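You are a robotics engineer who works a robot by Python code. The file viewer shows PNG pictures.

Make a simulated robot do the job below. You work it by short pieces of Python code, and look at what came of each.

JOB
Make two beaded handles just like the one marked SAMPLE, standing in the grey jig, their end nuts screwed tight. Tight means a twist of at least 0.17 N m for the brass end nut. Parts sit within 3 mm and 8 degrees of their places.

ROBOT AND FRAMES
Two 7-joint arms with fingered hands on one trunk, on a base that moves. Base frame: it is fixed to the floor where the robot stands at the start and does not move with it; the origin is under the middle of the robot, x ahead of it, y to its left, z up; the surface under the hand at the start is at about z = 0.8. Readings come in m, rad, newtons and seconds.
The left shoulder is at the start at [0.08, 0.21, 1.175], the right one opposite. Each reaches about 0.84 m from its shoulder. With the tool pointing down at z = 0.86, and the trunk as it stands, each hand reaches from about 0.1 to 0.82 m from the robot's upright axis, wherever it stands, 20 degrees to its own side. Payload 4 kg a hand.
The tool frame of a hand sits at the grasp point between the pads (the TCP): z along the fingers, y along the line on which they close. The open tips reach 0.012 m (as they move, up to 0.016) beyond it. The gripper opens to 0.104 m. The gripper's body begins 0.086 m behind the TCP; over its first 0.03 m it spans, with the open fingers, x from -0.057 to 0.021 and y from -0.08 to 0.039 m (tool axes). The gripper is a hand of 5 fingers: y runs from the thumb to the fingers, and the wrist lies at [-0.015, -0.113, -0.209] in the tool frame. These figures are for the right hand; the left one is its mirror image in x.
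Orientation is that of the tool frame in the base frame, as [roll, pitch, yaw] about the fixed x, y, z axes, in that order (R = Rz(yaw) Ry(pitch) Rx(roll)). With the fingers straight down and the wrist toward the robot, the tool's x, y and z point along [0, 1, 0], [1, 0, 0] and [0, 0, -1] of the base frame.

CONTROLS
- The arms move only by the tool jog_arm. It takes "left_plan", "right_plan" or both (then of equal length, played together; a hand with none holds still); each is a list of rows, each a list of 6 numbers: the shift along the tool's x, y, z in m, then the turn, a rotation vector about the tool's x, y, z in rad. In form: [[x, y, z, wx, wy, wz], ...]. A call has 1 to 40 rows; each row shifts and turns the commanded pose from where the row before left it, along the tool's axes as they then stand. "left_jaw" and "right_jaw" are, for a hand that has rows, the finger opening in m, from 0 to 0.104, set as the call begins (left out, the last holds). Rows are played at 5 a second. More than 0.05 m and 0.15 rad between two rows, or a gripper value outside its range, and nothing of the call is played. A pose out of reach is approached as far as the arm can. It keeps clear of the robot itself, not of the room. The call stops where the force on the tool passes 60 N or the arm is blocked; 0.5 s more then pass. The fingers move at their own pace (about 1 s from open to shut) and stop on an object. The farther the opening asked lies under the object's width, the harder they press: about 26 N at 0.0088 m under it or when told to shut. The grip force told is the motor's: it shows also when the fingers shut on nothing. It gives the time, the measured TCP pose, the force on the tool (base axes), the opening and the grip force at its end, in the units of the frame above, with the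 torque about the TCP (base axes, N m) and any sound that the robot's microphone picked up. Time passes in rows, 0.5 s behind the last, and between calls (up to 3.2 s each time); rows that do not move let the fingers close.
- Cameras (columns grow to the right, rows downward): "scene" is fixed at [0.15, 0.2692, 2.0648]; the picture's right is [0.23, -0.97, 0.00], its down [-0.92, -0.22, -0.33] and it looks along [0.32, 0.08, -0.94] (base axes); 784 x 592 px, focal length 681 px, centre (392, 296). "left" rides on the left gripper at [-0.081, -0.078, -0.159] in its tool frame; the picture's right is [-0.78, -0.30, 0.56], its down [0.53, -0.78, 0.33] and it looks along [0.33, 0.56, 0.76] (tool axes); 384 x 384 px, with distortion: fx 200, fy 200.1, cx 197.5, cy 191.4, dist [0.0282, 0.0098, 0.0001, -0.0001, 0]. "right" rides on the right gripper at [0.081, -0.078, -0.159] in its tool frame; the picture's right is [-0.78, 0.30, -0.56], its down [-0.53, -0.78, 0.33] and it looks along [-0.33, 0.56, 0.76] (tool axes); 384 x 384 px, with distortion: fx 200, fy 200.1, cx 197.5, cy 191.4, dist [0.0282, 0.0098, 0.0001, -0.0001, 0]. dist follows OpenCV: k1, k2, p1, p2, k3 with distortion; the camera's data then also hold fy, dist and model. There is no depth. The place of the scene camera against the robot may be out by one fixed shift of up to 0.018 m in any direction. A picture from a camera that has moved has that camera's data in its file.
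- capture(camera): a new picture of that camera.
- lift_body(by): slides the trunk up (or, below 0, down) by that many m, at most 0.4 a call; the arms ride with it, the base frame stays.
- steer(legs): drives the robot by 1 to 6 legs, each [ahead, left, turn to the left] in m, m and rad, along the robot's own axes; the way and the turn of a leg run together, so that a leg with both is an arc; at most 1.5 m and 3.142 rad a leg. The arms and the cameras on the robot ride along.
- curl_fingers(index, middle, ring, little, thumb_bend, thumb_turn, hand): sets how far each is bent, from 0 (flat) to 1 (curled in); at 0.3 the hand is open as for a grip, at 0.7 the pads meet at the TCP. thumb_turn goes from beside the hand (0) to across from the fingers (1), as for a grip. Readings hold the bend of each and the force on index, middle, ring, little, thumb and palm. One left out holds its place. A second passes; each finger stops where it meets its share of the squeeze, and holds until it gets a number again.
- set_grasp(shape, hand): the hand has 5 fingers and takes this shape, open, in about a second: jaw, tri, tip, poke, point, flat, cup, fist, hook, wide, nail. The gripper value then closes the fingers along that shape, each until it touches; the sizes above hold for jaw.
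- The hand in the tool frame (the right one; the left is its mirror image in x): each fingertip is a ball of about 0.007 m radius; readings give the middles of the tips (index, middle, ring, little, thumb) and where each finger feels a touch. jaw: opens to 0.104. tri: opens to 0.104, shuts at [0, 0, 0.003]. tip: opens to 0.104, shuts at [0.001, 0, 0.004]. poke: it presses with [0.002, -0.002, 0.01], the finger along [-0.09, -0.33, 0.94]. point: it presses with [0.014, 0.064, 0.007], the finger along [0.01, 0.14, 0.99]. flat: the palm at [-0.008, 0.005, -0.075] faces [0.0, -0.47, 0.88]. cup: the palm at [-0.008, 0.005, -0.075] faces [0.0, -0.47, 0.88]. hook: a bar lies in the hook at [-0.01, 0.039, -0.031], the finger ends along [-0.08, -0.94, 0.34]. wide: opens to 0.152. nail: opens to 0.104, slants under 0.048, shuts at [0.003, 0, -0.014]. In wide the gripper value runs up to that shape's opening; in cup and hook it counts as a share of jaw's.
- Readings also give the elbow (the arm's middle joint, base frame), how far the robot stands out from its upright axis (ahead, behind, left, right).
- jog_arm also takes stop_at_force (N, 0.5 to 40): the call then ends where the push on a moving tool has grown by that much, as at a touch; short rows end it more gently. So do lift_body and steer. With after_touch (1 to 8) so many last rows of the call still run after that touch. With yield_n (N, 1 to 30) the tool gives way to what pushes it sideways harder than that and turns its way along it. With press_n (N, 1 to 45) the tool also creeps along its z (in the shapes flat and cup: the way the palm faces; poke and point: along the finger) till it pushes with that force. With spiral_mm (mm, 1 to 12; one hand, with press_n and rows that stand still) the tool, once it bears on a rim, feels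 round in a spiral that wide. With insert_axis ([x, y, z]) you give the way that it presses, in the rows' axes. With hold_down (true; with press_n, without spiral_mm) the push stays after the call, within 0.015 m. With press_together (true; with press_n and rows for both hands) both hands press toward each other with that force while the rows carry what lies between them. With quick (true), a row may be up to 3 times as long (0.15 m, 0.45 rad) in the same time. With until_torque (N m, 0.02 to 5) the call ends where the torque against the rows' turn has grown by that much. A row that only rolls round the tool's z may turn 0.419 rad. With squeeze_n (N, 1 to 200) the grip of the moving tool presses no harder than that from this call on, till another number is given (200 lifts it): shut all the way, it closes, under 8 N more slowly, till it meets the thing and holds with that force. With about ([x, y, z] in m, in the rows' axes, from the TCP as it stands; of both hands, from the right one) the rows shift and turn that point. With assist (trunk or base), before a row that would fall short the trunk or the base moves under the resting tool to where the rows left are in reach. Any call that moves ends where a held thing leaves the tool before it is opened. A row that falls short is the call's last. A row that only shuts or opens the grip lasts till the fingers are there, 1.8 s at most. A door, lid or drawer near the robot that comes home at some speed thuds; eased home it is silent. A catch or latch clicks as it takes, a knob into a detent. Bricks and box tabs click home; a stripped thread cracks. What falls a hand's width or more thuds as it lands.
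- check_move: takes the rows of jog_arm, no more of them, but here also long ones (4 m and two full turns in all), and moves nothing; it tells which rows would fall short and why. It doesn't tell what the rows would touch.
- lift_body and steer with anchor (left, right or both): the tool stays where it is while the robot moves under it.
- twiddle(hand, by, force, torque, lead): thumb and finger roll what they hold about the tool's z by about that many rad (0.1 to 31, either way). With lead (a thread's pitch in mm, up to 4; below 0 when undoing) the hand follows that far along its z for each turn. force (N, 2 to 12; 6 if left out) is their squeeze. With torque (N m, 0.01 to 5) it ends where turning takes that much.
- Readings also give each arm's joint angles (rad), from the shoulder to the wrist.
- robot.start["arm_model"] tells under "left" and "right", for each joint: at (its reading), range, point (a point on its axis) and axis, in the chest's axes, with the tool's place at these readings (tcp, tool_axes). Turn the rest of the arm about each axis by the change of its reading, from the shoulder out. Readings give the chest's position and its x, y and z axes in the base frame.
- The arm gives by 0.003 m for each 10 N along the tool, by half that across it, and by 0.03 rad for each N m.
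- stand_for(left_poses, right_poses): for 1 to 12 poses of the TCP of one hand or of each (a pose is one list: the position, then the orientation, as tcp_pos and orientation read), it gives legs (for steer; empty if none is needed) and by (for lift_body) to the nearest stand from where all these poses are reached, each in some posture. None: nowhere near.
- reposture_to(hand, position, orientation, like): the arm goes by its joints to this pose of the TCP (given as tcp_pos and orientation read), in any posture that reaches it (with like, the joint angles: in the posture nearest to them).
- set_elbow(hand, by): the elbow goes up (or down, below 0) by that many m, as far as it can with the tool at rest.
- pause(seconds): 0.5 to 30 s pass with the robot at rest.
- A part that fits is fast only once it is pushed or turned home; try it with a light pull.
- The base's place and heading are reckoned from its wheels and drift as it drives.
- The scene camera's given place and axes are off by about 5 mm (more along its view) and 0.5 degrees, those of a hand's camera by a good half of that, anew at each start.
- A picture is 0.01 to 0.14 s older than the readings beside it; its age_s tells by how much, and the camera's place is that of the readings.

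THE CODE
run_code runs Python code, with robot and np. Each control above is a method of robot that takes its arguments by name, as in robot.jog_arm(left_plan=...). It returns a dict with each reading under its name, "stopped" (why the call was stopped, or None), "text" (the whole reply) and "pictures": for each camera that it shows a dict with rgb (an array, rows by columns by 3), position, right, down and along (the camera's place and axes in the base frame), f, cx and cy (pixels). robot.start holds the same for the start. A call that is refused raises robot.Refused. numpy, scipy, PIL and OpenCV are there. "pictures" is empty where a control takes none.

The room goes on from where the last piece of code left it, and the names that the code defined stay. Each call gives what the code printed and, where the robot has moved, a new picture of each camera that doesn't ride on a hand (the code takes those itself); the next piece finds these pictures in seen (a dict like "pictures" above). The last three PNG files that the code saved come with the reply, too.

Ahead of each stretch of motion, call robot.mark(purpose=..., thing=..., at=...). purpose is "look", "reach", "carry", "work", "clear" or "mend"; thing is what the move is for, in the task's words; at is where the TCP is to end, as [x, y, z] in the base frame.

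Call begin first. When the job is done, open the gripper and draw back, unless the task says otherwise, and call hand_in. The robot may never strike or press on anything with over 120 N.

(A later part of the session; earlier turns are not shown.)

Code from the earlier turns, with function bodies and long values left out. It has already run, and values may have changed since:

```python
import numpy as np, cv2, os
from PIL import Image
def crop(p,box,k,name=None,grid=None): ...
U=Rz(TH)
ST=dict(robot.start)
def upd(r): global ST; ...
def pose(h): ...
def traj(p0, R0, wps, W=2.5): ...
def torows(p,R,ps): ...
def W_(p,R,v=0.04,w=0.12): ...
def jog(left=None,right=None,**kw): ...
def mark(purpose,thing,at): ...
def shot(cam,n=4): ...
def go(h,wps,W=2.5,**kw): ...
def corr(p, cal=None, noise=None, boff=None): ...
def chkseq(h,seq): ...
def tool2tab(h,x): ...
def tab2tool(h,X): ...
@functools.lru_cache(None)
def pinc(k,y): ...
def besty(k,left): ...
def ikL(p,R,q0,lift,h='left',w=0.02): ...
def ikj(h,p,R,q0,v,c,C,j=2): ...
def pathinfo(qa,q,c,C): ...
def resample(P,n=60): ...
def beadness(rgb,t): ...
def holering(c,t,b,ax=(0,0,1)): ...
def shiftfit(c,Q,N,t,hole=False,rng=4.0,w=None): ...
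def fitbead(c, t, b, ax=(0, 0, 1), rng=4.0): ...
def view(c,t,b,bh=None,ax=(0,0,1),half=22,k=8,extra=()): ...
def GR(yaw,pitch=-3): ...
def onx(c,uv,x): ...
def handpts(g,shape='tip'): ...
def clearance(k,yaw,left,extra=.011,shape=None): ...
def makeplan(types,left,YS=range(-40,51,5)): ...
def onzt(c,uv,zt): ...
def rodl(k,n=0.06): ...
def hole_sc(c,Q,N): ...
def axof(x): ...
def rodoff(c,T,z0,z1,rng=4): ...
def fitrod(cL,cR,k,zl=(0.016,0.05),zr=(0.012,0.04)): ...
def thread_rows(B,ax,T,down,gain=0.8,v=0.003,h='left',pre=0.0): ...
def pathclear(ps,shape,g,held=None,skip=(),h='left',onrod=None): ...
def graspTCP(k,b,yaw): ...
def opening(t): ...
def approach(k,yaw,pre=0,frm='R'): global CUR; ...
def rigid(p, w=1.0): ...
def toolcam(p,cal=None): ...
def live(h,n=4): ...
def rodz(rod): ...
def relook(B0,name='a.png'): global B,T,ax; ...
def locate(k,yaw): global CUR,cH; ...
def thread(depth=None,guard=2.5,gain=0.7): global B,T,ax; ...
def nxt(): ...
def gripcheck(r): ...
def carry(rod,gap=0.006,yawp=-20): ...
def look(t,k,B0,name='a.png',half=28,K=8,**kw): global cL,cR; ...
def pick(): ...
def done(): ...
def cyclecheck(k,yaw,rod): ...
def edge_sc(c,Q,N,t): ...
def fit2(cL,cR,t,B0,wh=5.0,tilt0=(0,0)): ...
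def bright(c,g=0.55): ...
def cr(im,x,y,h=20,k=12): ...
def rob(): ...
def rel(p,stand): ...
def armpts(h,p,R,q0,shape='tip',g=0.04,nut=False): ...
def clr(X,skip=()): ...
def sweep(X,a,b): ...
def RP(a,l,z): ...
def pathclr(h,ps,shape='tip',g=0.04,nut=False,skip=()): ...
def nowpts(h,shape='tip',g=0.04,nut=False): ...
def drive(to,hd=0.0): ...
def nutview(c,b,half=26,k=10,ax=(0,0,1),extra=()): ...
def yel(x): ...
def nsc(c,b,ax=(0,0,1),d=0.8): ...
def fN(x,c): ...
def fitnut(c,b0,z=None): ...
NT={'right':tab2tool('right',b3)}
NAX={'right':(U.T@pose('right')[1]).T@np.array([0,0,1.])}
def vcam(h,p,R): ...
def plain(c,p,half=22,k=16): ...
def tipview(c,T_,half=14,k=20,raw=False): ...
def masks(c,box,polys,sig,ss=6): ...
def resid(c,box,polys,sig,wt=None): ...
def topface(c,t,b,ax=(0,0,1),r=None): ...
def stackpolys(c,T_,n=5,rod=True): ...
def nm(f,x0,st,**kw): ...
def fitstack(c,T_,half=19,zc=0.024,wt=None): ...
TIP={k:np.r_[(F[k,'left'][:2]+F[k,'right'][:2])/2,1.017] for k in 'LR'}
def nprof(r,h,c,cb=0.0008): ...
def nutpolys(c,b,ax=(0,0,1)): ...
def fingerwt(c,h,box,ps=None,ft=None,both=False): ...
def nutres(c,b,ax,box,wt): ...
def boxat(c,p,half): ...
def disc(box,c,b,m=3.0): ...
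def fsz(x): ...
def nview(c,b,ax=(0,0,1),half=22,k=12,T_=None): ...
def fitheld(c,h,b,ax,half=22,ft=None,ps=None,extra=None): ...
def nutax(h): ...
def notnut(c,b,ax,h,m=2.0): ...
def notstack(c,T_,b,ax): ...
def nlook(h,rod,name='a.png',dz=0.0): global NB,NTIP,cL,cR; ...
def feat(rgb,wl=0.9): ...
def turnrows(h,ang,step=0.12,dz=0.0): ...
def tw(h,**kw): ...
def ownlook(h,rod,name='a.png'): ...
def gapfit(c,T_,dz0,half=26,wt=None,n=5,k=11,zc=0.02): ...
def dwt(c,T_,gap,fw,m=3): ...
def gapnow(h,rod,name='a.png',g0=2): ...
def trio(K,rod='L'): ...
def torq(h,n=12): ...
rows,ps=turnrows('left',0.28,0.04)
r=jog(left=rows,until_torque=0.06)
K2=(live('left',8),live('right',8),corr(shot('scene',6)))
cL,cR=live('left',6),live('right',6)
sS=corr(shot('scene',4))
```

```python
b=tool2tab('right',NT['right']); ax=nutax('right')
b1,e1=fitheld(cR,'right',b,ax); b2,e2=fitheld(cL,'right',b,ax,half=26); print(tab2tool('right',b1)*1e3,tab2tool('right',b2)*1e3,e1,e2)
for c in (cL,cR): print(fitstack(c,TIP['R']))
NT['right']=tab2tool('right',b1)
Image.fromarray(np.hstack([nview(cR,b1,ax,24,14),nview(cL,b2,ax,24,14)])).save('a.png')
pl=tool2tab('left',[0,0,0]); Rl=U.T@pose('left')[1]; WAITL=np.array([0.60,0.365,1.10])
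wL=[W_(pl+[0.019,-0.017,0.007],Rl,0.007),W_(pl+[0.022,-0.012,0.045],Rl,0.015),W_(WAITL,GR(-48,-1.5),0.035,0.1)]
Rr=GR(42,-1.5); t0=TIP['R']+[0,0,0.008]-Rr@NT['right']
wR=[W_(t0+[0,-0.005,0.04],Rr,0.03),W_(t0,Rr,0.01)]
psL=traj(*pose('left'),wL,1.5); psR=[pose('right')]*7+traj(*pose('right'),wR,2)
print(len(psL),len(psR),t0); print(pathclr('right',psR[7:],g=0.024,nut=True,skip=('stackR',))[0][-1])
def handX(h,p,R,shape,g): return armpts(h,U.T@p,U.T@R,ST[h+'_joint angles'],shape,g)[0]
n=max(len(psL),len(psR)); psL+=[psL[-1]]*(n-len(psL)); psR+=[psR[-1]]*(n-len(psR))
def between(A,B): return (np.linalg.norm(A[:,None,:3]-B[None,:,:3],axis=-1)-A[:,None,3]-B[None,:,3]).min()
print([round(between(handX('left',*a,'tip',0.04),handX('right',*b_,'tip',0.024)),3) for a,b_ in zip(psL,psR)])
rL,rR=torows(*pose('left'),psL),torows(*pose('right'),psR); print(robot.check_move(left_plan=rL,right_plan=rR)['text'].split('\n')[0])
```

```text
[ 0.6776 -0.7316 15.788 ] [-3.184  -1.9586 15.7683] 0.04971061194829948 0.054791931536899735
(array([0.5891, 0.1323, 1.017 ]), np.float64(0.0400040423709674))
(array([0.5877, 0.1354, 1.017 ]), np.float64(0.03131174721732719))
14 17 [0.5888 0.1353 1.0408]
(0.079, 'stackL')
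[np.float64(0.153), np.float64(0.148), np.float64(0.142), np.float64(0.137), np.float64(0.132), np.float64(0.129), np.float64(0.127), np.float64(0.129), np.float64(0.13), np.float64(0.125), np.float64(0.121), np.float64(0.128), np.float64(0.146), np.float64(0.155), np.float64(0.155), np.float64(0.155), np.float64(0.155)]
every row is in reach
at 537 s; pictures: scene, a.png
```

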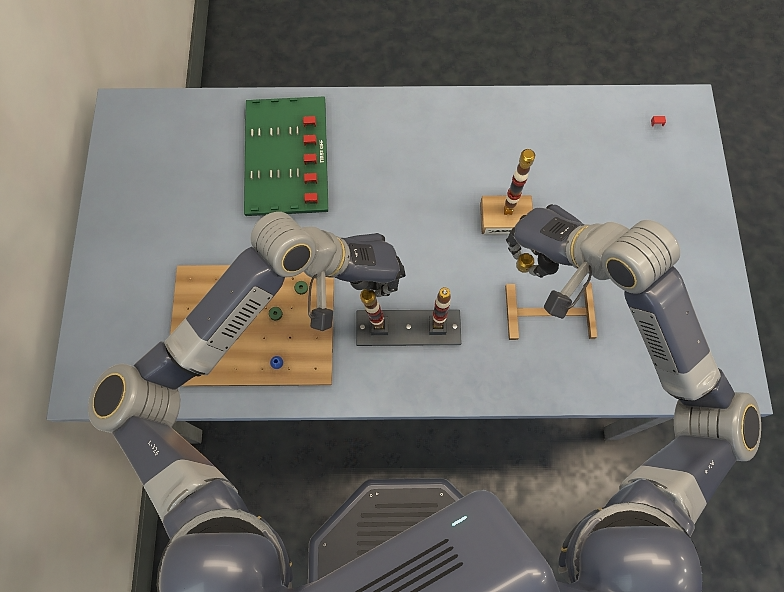

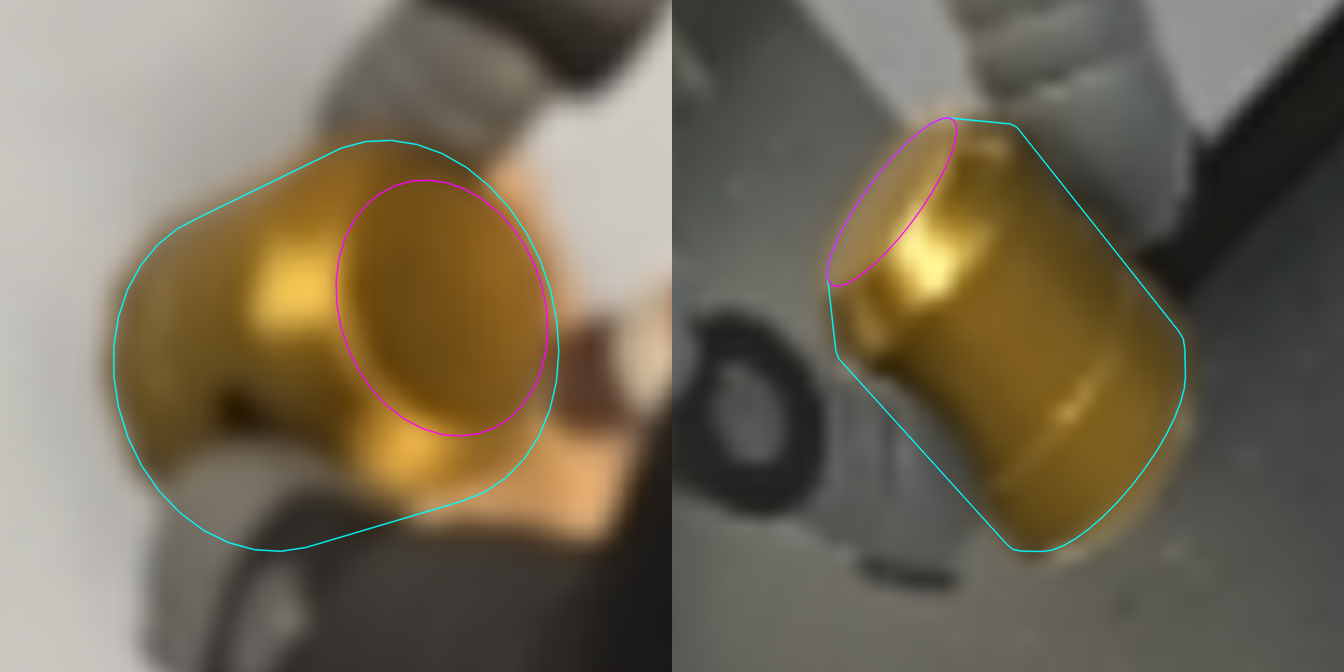

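```python
mark('clear','left handle',WAITL)
r=jog(left=torows(*pose('left'),psL[:14]))
print([l for l in r['text'].split('\n') if l.startswith(('stopped','heard'))])
cL,cR=live('left',6),live('right',6)
fl=[fitstack(c,TIP['L'],half=22,zc=0.05,wt=notnut(c,TIP['L']-[0,0,.008],(0,0,1),'left'))[0] for c in(cL,cR)]; print([(f-TIP['L'])*1e3 for f in fl])
Image.fromarray(np.hstack([crop(cL,boxat(cL,TIP['L']-[0,0,.06],60),5),crop(cR,boxat(cR,TIP['L']-[0,0,.06],60),5)])).save('b.png')
if np.linalg.norm(fl[1]-TIP['L'])<0.003:
    mark('carry','right end nut onto the rod',t0)
    r=go('right',wR,W=2); print(r.get('right_touch')); nlook('right','R')
```

```text
left t 540.6 stop None | tab [0.598  0.366  1.0993] rot [ -0.19  -1.44 -47.9 ] F [-0.3, -0.6, 0.4] T [0.02, 0.0, 0.01] gap 0.0 gf 26.2 [0.1, 0.0, 0.0, 0.0, 0.0, 0.1]
[]
[array([ 0.5235, -1.4616,  0.    ]), array([ 0.5665, -0.7472,  0.    ])]
right t 542.8 stop None | tab [0.5884 0.1346 1.0412] rot [ 0.27 -1.69 42.06] F [-0.4, 0.1, 0.1] T [0.02, 0.0, 0.01] gap 0.0173 gf 10.1 [9.7, 0.0, 0.0, 0.0, 9.7, 0.1]
[[0.0008, 0.0129, 0.0041], None, None, None, [0.0011, -0.0132, 0.003]]
left nut-tip mm [-0.3  1.6  8.4] nut [0.2 1.9 0. ] tip [ 0.1 -0.4  0. ] 0.05 0.054
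right nut-tip mm [ 0.1 -0.1  8.4] nut [-0.8  0.3  0. ] tip [-1.2 -0.3  0. ] 0.052 0.035
stereo nut-tip [ 0.7 -0.1  7. ] nut z 1.0236 tip z 1.0166
at 543 s; pictures: scene, b.png, a.png
```

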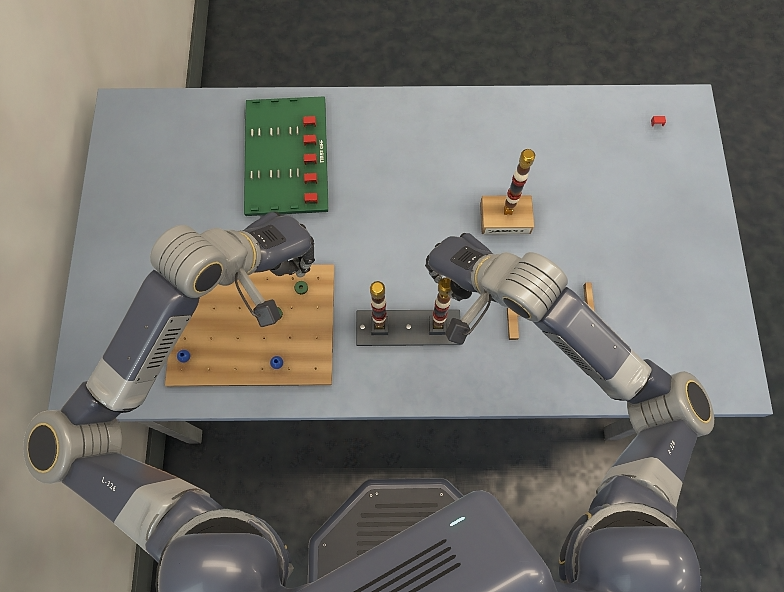

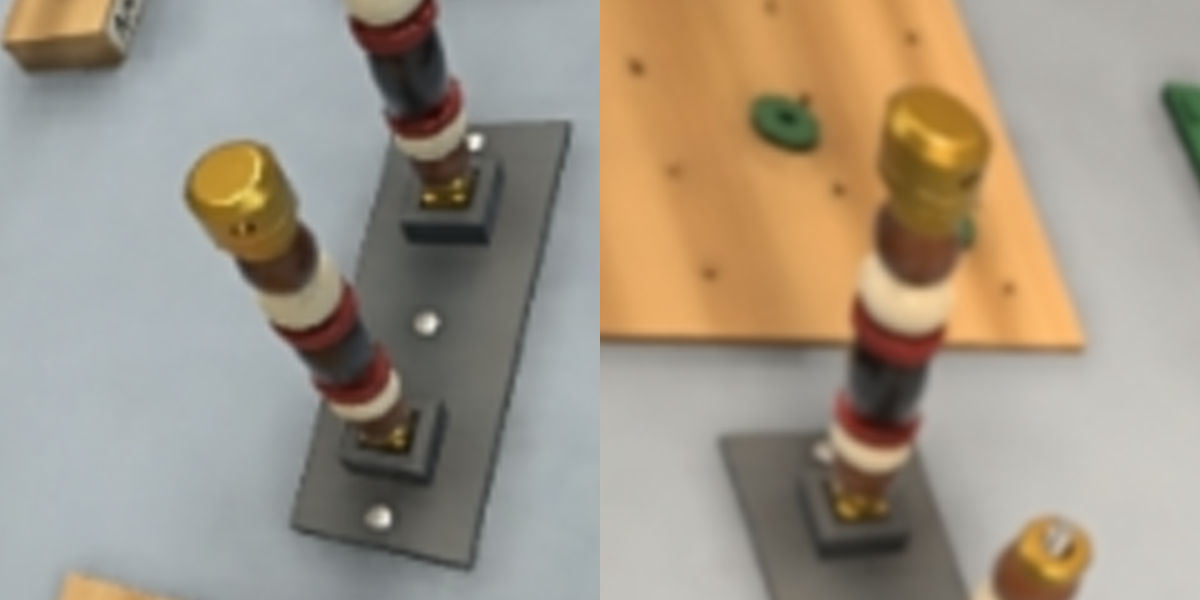

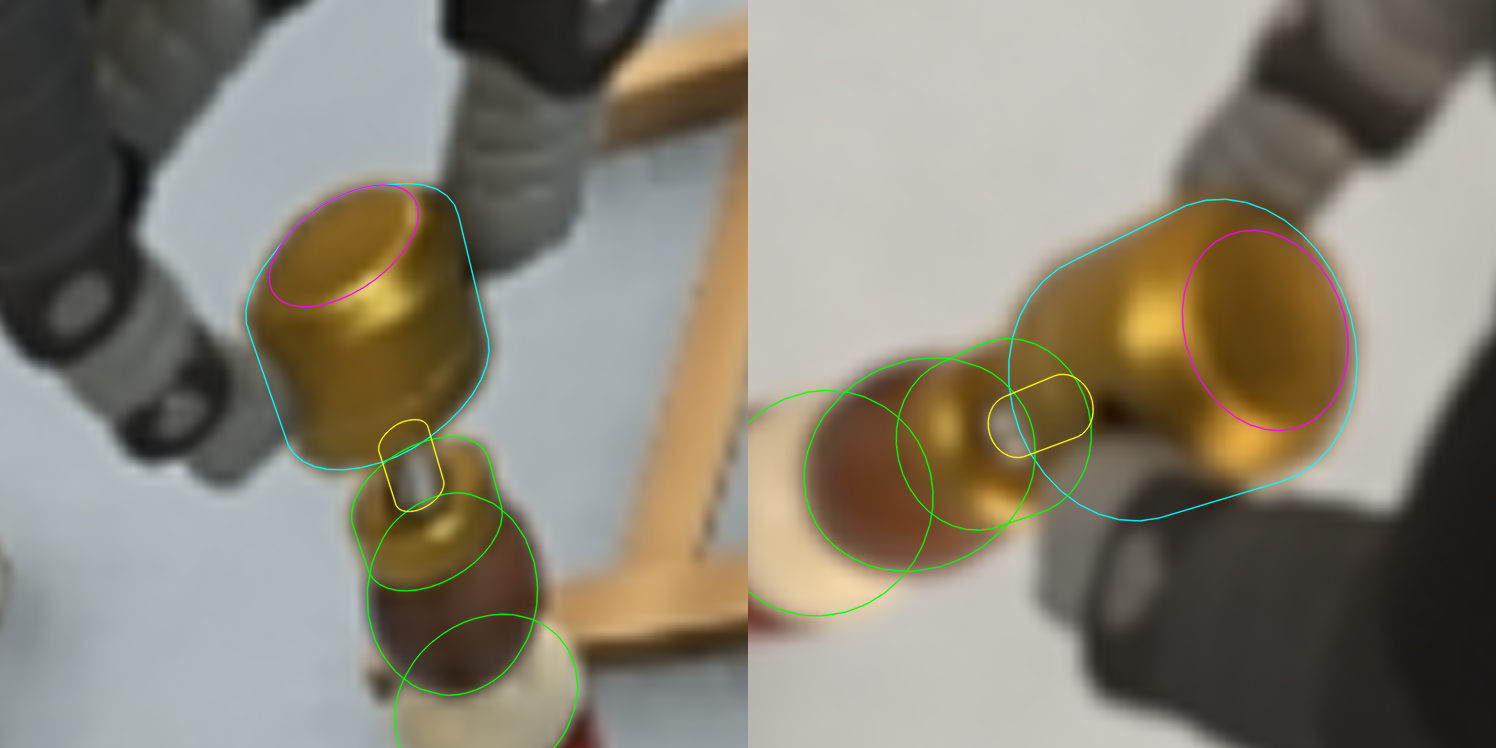

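```python
p,R=pose('right'); pt=U.T@p; z_hov=pt[2]; p1=pt+[-0.0003,-0.0001,0]
zs=[0.003,0.0055,0.0075,0.009,0.0105,0.012,0.0135,0.015]
mark('work','right end nut onto the rod',p1-[0,0,0.01])
r=jog(right=torows(p,R,[(U@(p1-[0,0,z]),R) for z in zs]),stop_at_force=2.0)
print([l for l in r['text'].split('\n') if 'stopped' in l or 'heard' in l or 'touch' in l],'went',(z_hov-tool2tab('right',[0,0,0])[2])*1e3)
nlook('right','R')
```

```text
right t 544.9 stop stopped in row 8 (right hand): the force on the tool changed by as much as was asked; the commanded pose now lies on the row's line, as far along as the tool got | tab [0.5869 0.1365 1.0304] rot [ 0.38 -1.65 42.06] F [0.5, -0.8, -0.7] T [-0.02, 0.0, 0.01] gap 0.0176 gf 10.1 [10.7, 0.0, 0.0, 0.0, 10.7, 0.0]
['right_touch: [[-0.0004, 0.0115, 0.0039], -, -, -, [0.0012, -0.0143, 0.0032]]', "stopped in row 8 (right hand): the force on the tool changed by as much as was asked; the commanded pose now lies on the row's line, as far along as the tool got"] went 10.79999999999992
left nut-tip mm [-0.5  1.2 -2.4] nut [ 1.1 -0.7  0. ] tip [-0.2 -0.7  0. ] 0.049 0.054
right nut-tip mm [-0.2 -0.5 -2.4] nut [-0.4 -1.2  0. ] tip [-2.   0.5  0. ] 0.042 0.037
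stereo nut-tip [ 0.4 -0.5 -3.9] nut z 1.0135 tip z 1.0174
at 545 s; pictures: scene, a.png
```

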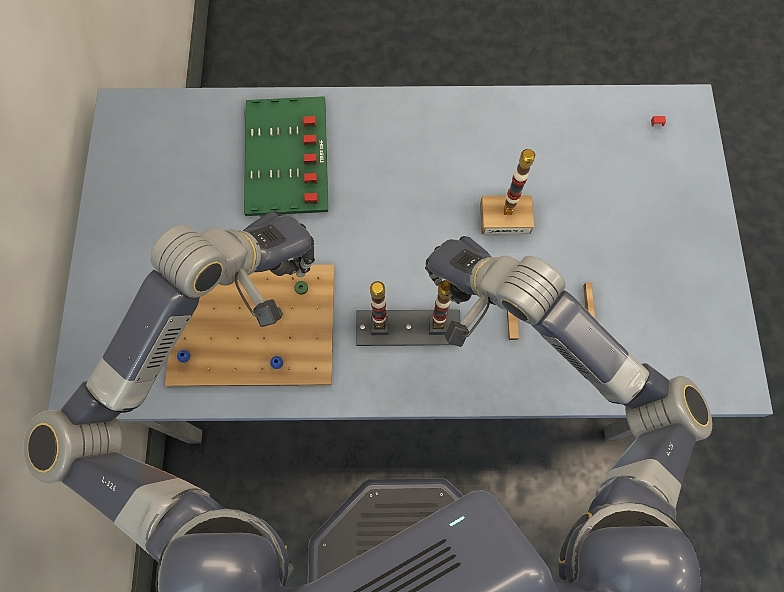

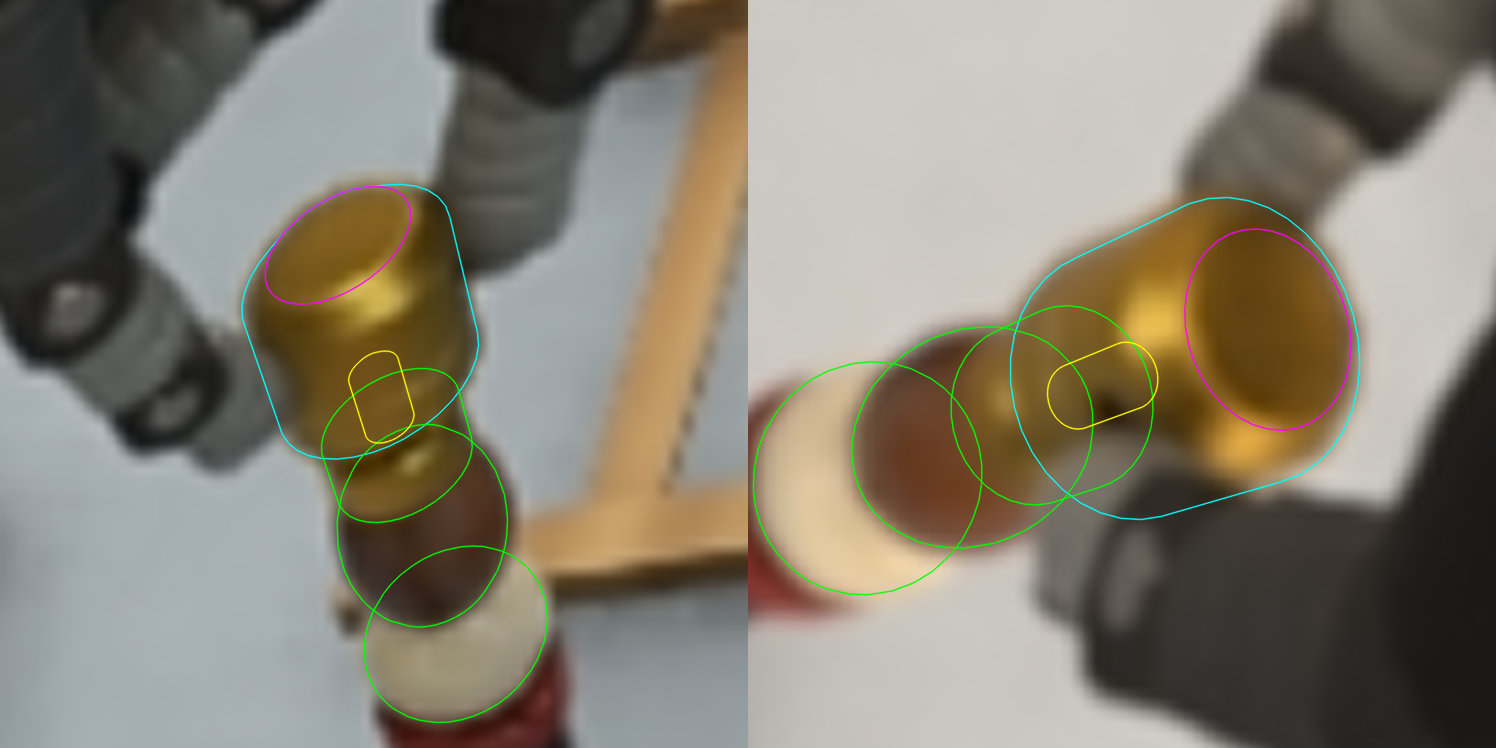

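```python
rows,ps=turnrows('right',1.05)
print(pathclr('right',ps,g=0.024,skip=('stackR',))[0][-1],round(between(nowpts('left'),handX('right',*ps[-1],'tip',0.024)),3)); rows=[[0.]*6]*2+rows
assert robot.check_move(right_plan=rows)['text'].startswith('every')
mark('work','right end nut',tool2tab('right',[0,0,0]))
r=jog(right=rows,press_n=2.5,until_torque=0.12)
print([l for l in r['text'].split('\n') if any(w in l for w in('stopped','heard','touch','mean','allow'))],ST['right_joint angles'])
c=gapnow('right','R',g0=7)
def gapside(h,rod,name='b.png',g0=2):
    o_='left' if h=='right' else 'right'; cc=live(o_,12); T_=TIP[rod]+0
    for it in range(2):
        x,e,o=gapfit(cc,T_,g0,half=30,k=12,zc=0.012,n=4,wt=dwt(cc,T_,g0,lambda box:fingerwt(cc,h,box))); T_=T_+np.r_[x[:2]*1e-3,0]; g0=x[2]
    print('side gap reading',g0,e,T_); Image.fromarray(np.hstack([o,crop(cc,boxat(cc,T_-[0,0,0.012],30),12)])).save(name); return cc
gapside('right','R',g0=7);
```

```text
(0.083, 'stackL') 0.089
right t 547.4 stop None | tab [0.5878 0.1342 1.0306] rot [ -0.24  -1.16 -17.82] F [0.1, -1.2, 1.3] T [0.04, -0.01, 0.03] gap 0.0186 gf 10.8 [11.2, 0.1, 0.0, 0.0, 10.8, 0.1]
['right_touch: [[-0.0003, 0.0109, 0.0032], -, -, -, [0.0002, -0.014, 0.0024]]', "right joints allow a turn about the tool's z of: [1.745, -4.189]"] [0.225, 0.963, -1.089, 1.81, 0.26, -1.986, 1.232]
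gap reading 6.4 0.0391 [0.5864 0.1342 1.017 ] nut foot in tool [-0.4 -1.7 17.4]
side gap reading 6.76 0.0521 [0.5864 0.1345 1.017 ]
at 547 s; pictures: scene, a.png, b.png
```

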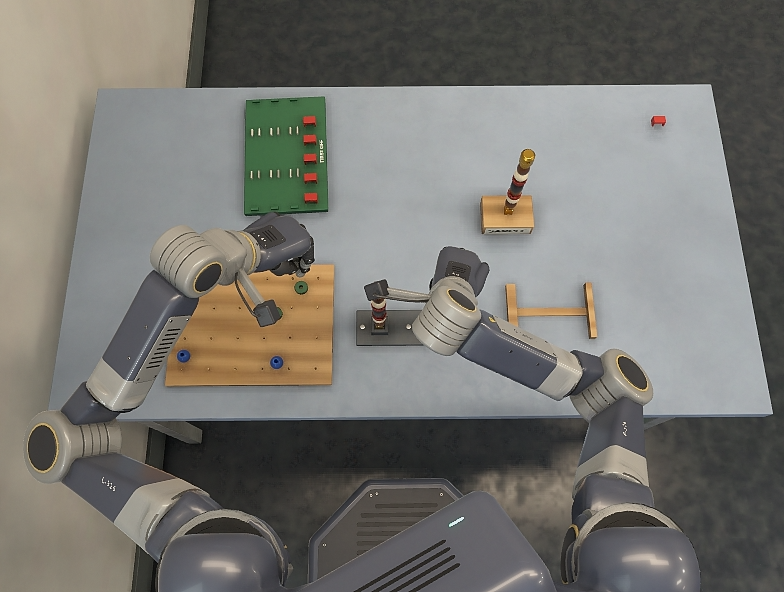

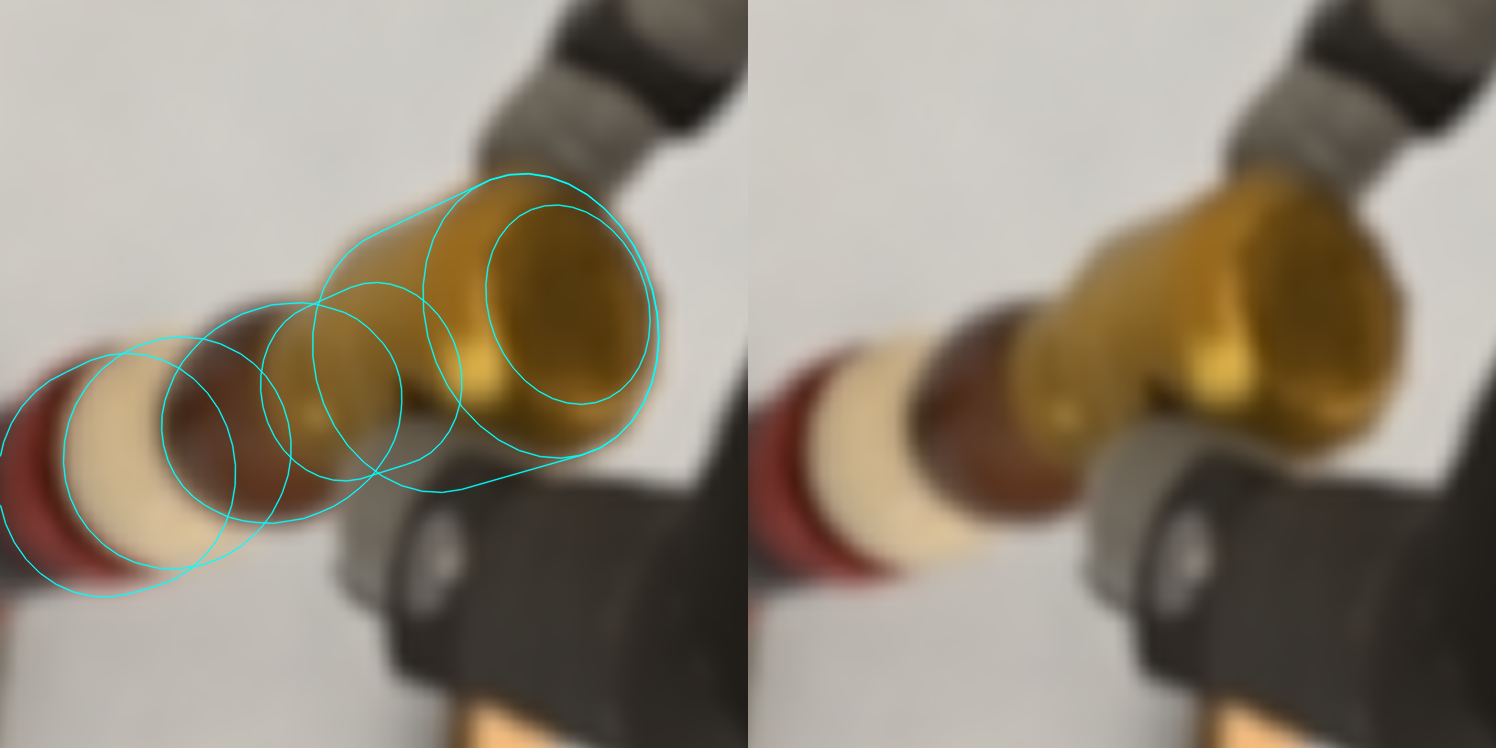

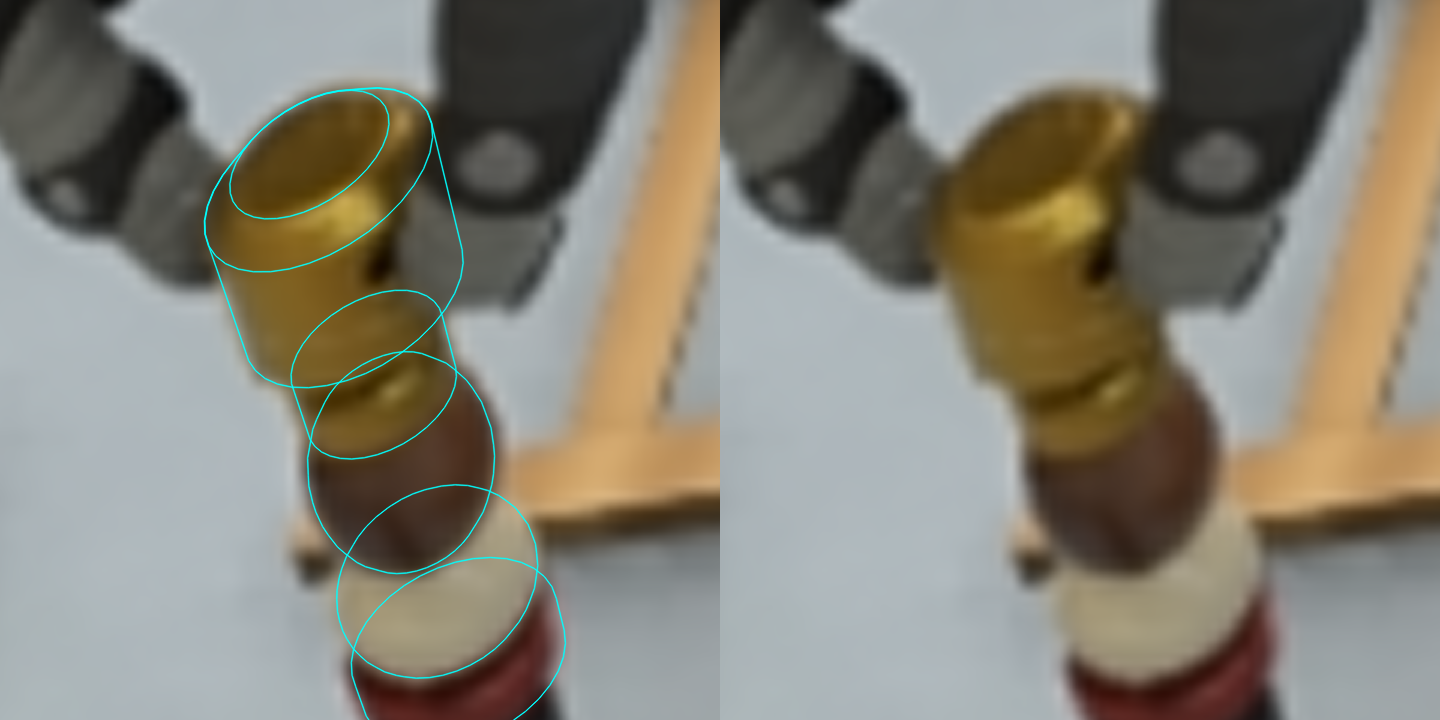

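```python
r=tw('right',by=19,force=7,torque=0.05,lead=1.4)
print(r['right_fingertips'])
c=gapnow('right','R',g0=3); gapside('right','R',g0=3);
```

```text
right t 599.0 stop None | tab [0.5867 0.1346 1.0246] rot [ -0.45  -1.01 -18.22] F [0.8, 0.2, 0.3] T [0.02, -0.03, 0.03] gap 0.0258 gf 0.1 [0.0, 0.0, 0.1, 0.0, 0.0, 0.0]
clock: 599.0
fingers rolled: 18.972
strokes: 26
[[0.0034, 0.0204, 0.0039], [-0.008, -0.0025, -0.0497], [-0.0245, -0.0047, -0.0593], [-0.0365, -0.0065, -0.0659], [-0.0036, -0.0219, 0.0031]]
gap reading 2.25 0.0406 [0.5873 0.1349 1.017 ] nut foot in tool [ 0.5  0.2 15.6]
side gap reading 2.77 0.0537 [0.5882 0.1337 1.017 ]
at 599 s; pictures: scene, a.png, b.png
```

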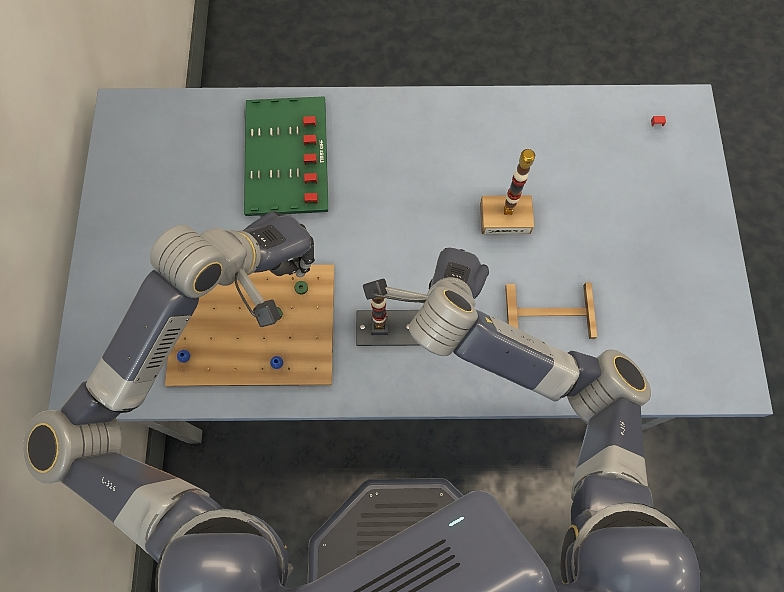

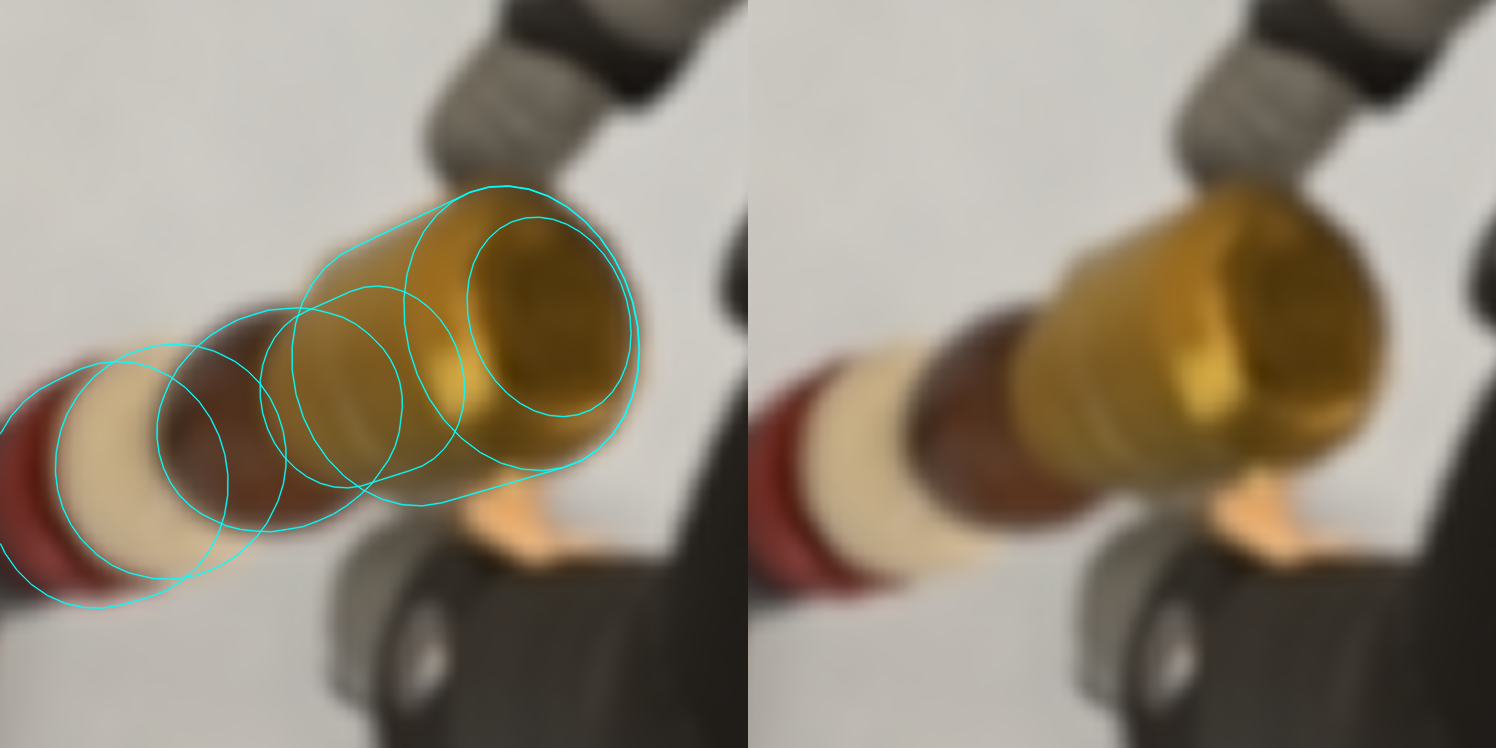

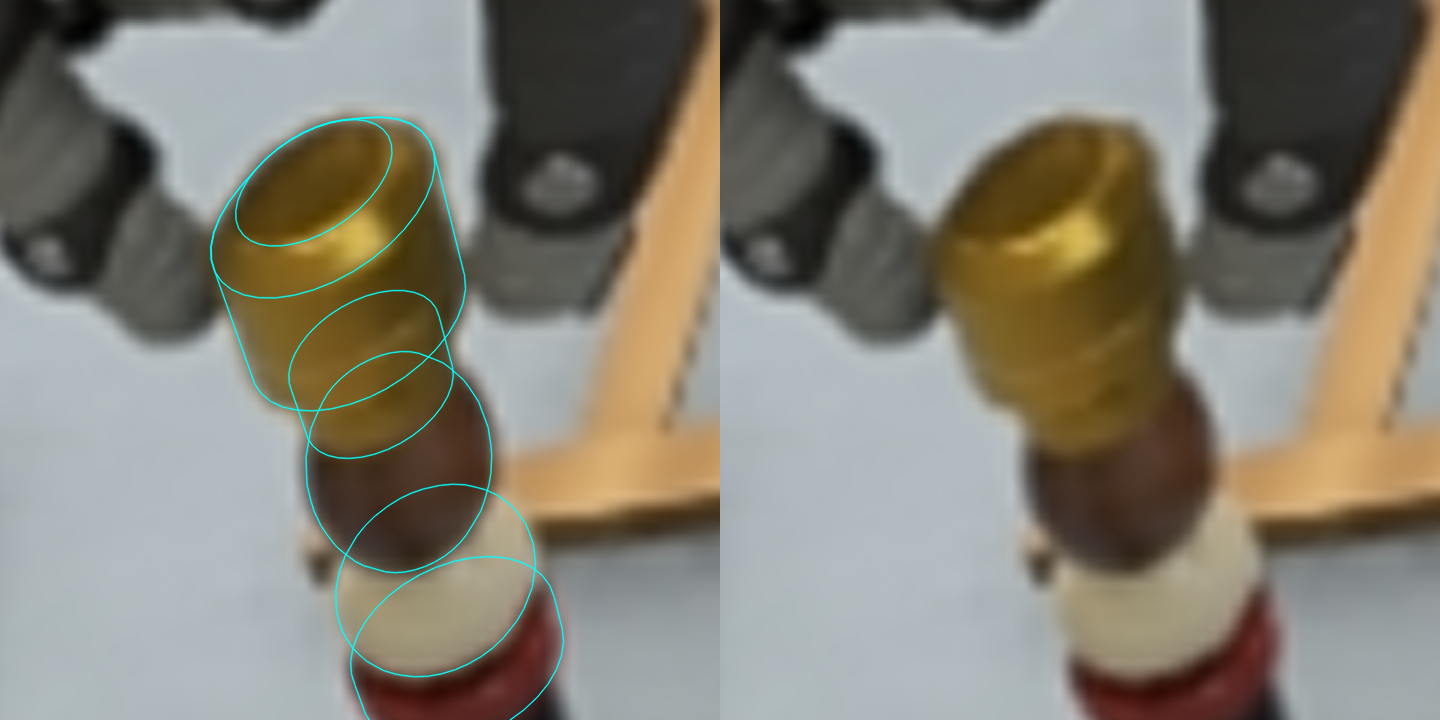

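```python
Rg=GR(55,-1.5); g=np.array([0.5873,0.1343,1.0232])-Rg@np.array([0,0.0012,0])
print(chkseq('right',[(g+[0,0,.034],GR(20,-1.5)),(g+[0,0,.034],Rg),(g,Rg),(g,GR(20,-1.5)),(g,GR(-25,-1.5))]))
mark('reach','right end nut, with three fingers',g)
pr=tool2tab('right',[0,0,0])
r=go('right',[W_([pr[0],pr[1],g[2]+0.034],GR(18,-1.5),0.01,0.135),W_(g+[0,0,0.034],Rg,0.02,0.135)],W=2,right_jaw=0.045)
r=upd(robot.set_grasp(shape='tri',hand='right'))
r=go('right',[W_(g,Rg,0.008)],W=1.5,right_jaw=0.04); print(np.array(r['right_fingertips']),r.get('right_touch'))
c=gapnow('right','R'); gapside('right','R');
```

```text
every row is in reach
right t 601.9 stop None | tab [0.5859 0.1344 1.059 ] rot [ 0.5  -1.73 55.35] F [0.0, -0.8, -0.7] T [0.01, -0.01, 0.01] gap 0.0443 gf 0.0 [0.0, 0.0, 0.1, 0.0, 0.0, 0.0]
right t 604.6 stop None | tab [0.5859 0.131  1.0221] rot [ 0.67 -1.03 54.89] F [-1.2, 0.2, 0.5] T [0.01, 0.01, -0.01] gap 0.0402 gf 0.0 [0.0, 0.0, 0.0, 0.0, 0.0, 0.1]
[[ 0.0085  0.0271  0.0047]
 [-0.0091  0.0265  0.0035]
 [-0.025  -0.0071 -0.0551]
 [-0.0358 -0.0075 -0.0612]
 [-0.0003 -0.0261  0.003 ]] None
gap reading 3.57 0.0472 [0.5869 0.1351 1.017 ] nut foot in tool [ 1.5  3.7 11.8]
side gap reading 2.93 0.0517 [0.5897 0.1333 1.017 ]
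at 605 s; pictures: scene, a.png, b.png
```

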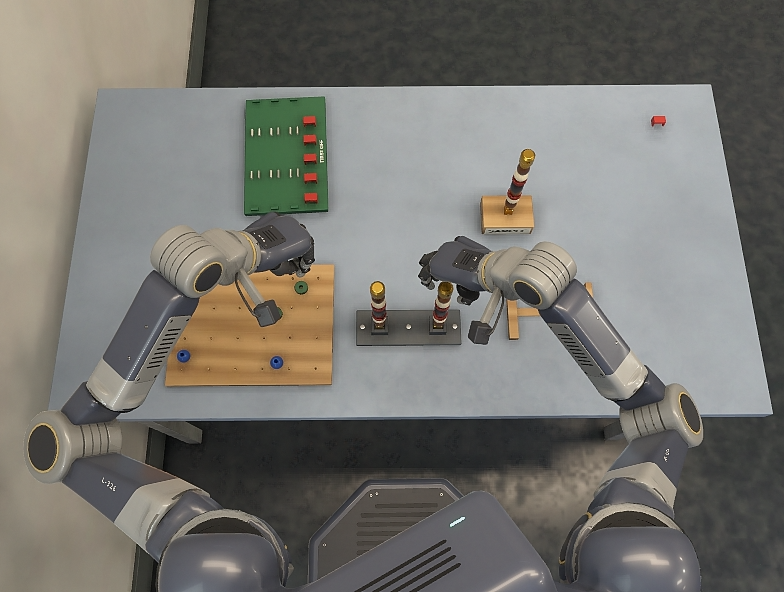

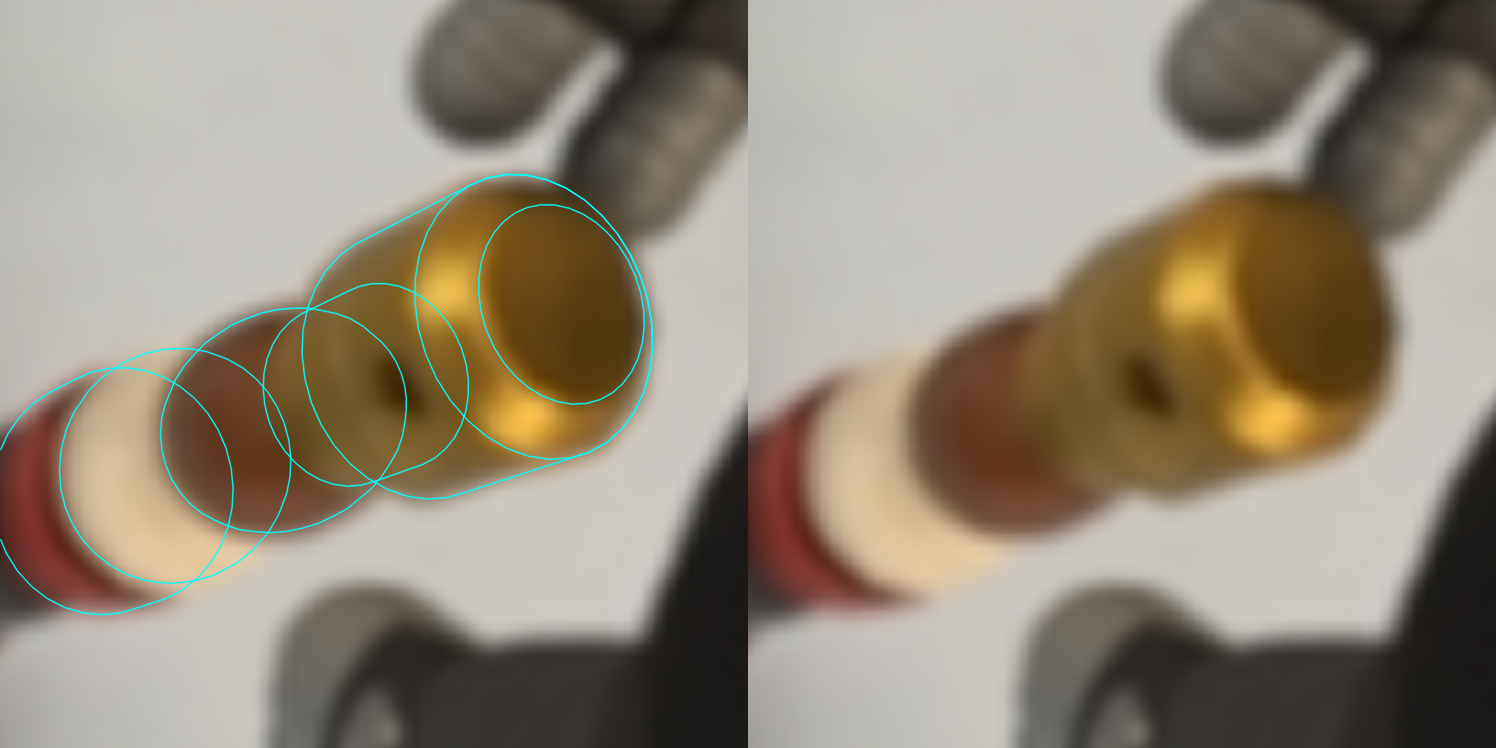

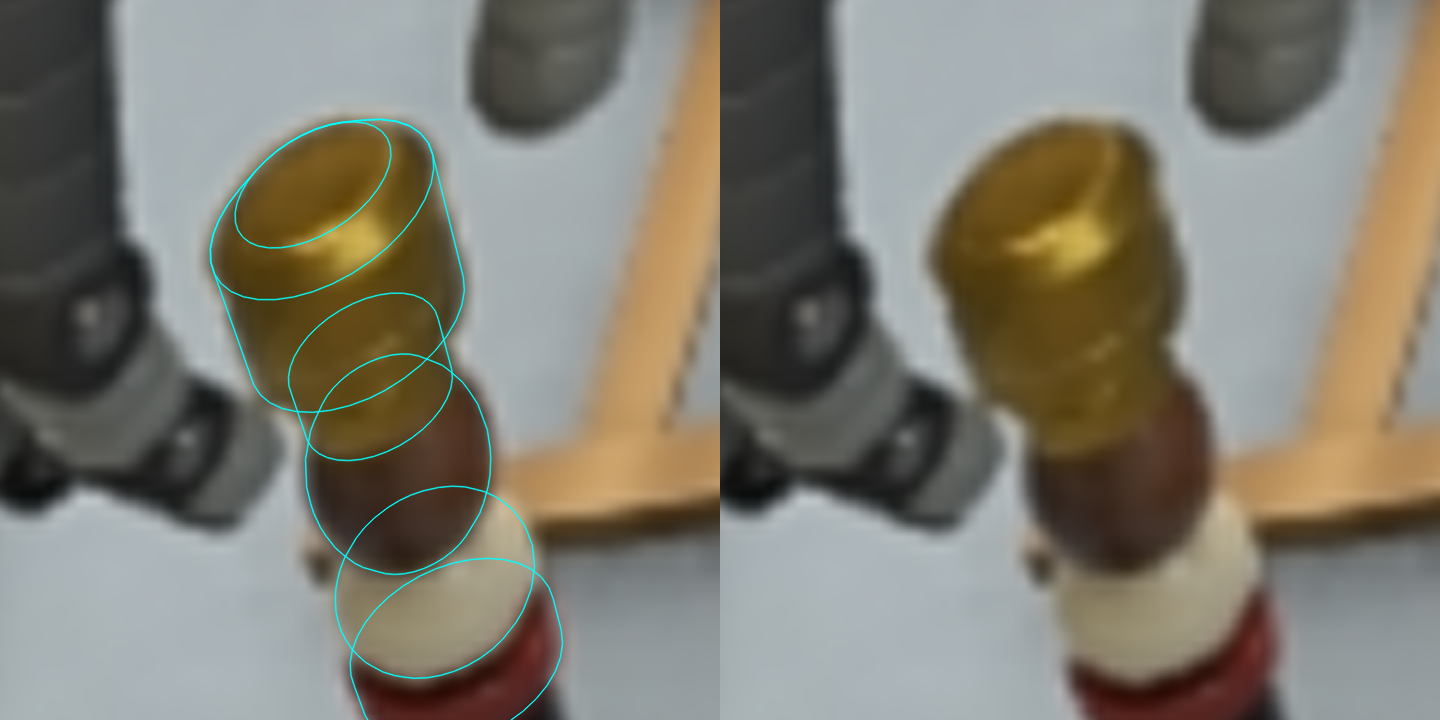

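```python
mark('work','right end nut',tool2tab('right',[0,0,0]))
r=jog(right=[[0.0011,0.0021,-0.0012,0,0,0.],[0.]*6,[0.]*6],right_jaw=0.0,squeeze_n=26); print(r.get('right_touch'),np.array(r['right_fingertips'])[[0,1,4]],r.get('right_mean force'))
K0=(live('left',8),live('right',8),corr(shot('scene',6))); Image.fromarray(trio(K0,'R')).save('a.png')
ft=np.array(r['right_fingertips'])
NT['right']=np.array([0.0,ft[4,1]+0.0163,0.0140]); NAX['right']=(U.T@pose('right')[1]).T@np.array([0,0,1.]); print(NT['right'])
rows,ps=turnrows('right',1.35,0.06); print(len(rows),robot.check_move(right_plan=rows)['text'].split('\n')[0],pathclr('right',ps,g=0.024,skip=('stackR',))[0][-1])
```

```text
right t 605.8 stop None | tab [0.5873 0.1334 1.0237] rot [ 0.7  -1.09 55.  ] F [0.0, -0.1, 0.6] T [0.06, 0.01, -0.01] gap 0.0185 gf 25.6 [4.0, 4.4, 0.0, 0.1, 8.4, 0.0]
[[0.0068, 0.0096, 0.0042], [-0.0074, 0.0101, 0.0042], None, None, [-0.0002, -0.0129, 0.003]] [[ 0.0094  0.014   0.0045]
 [-0.009   0.0139  0.0038]
 [ 0.0002 -0.0189  0.0038]] [0.43, 0.25, -0.06]
[ 0.     -0.0026  0.014 ]
23 every row is in reach (0.086, 'stackL')
at 606 s; pictures: scene, a.png
```

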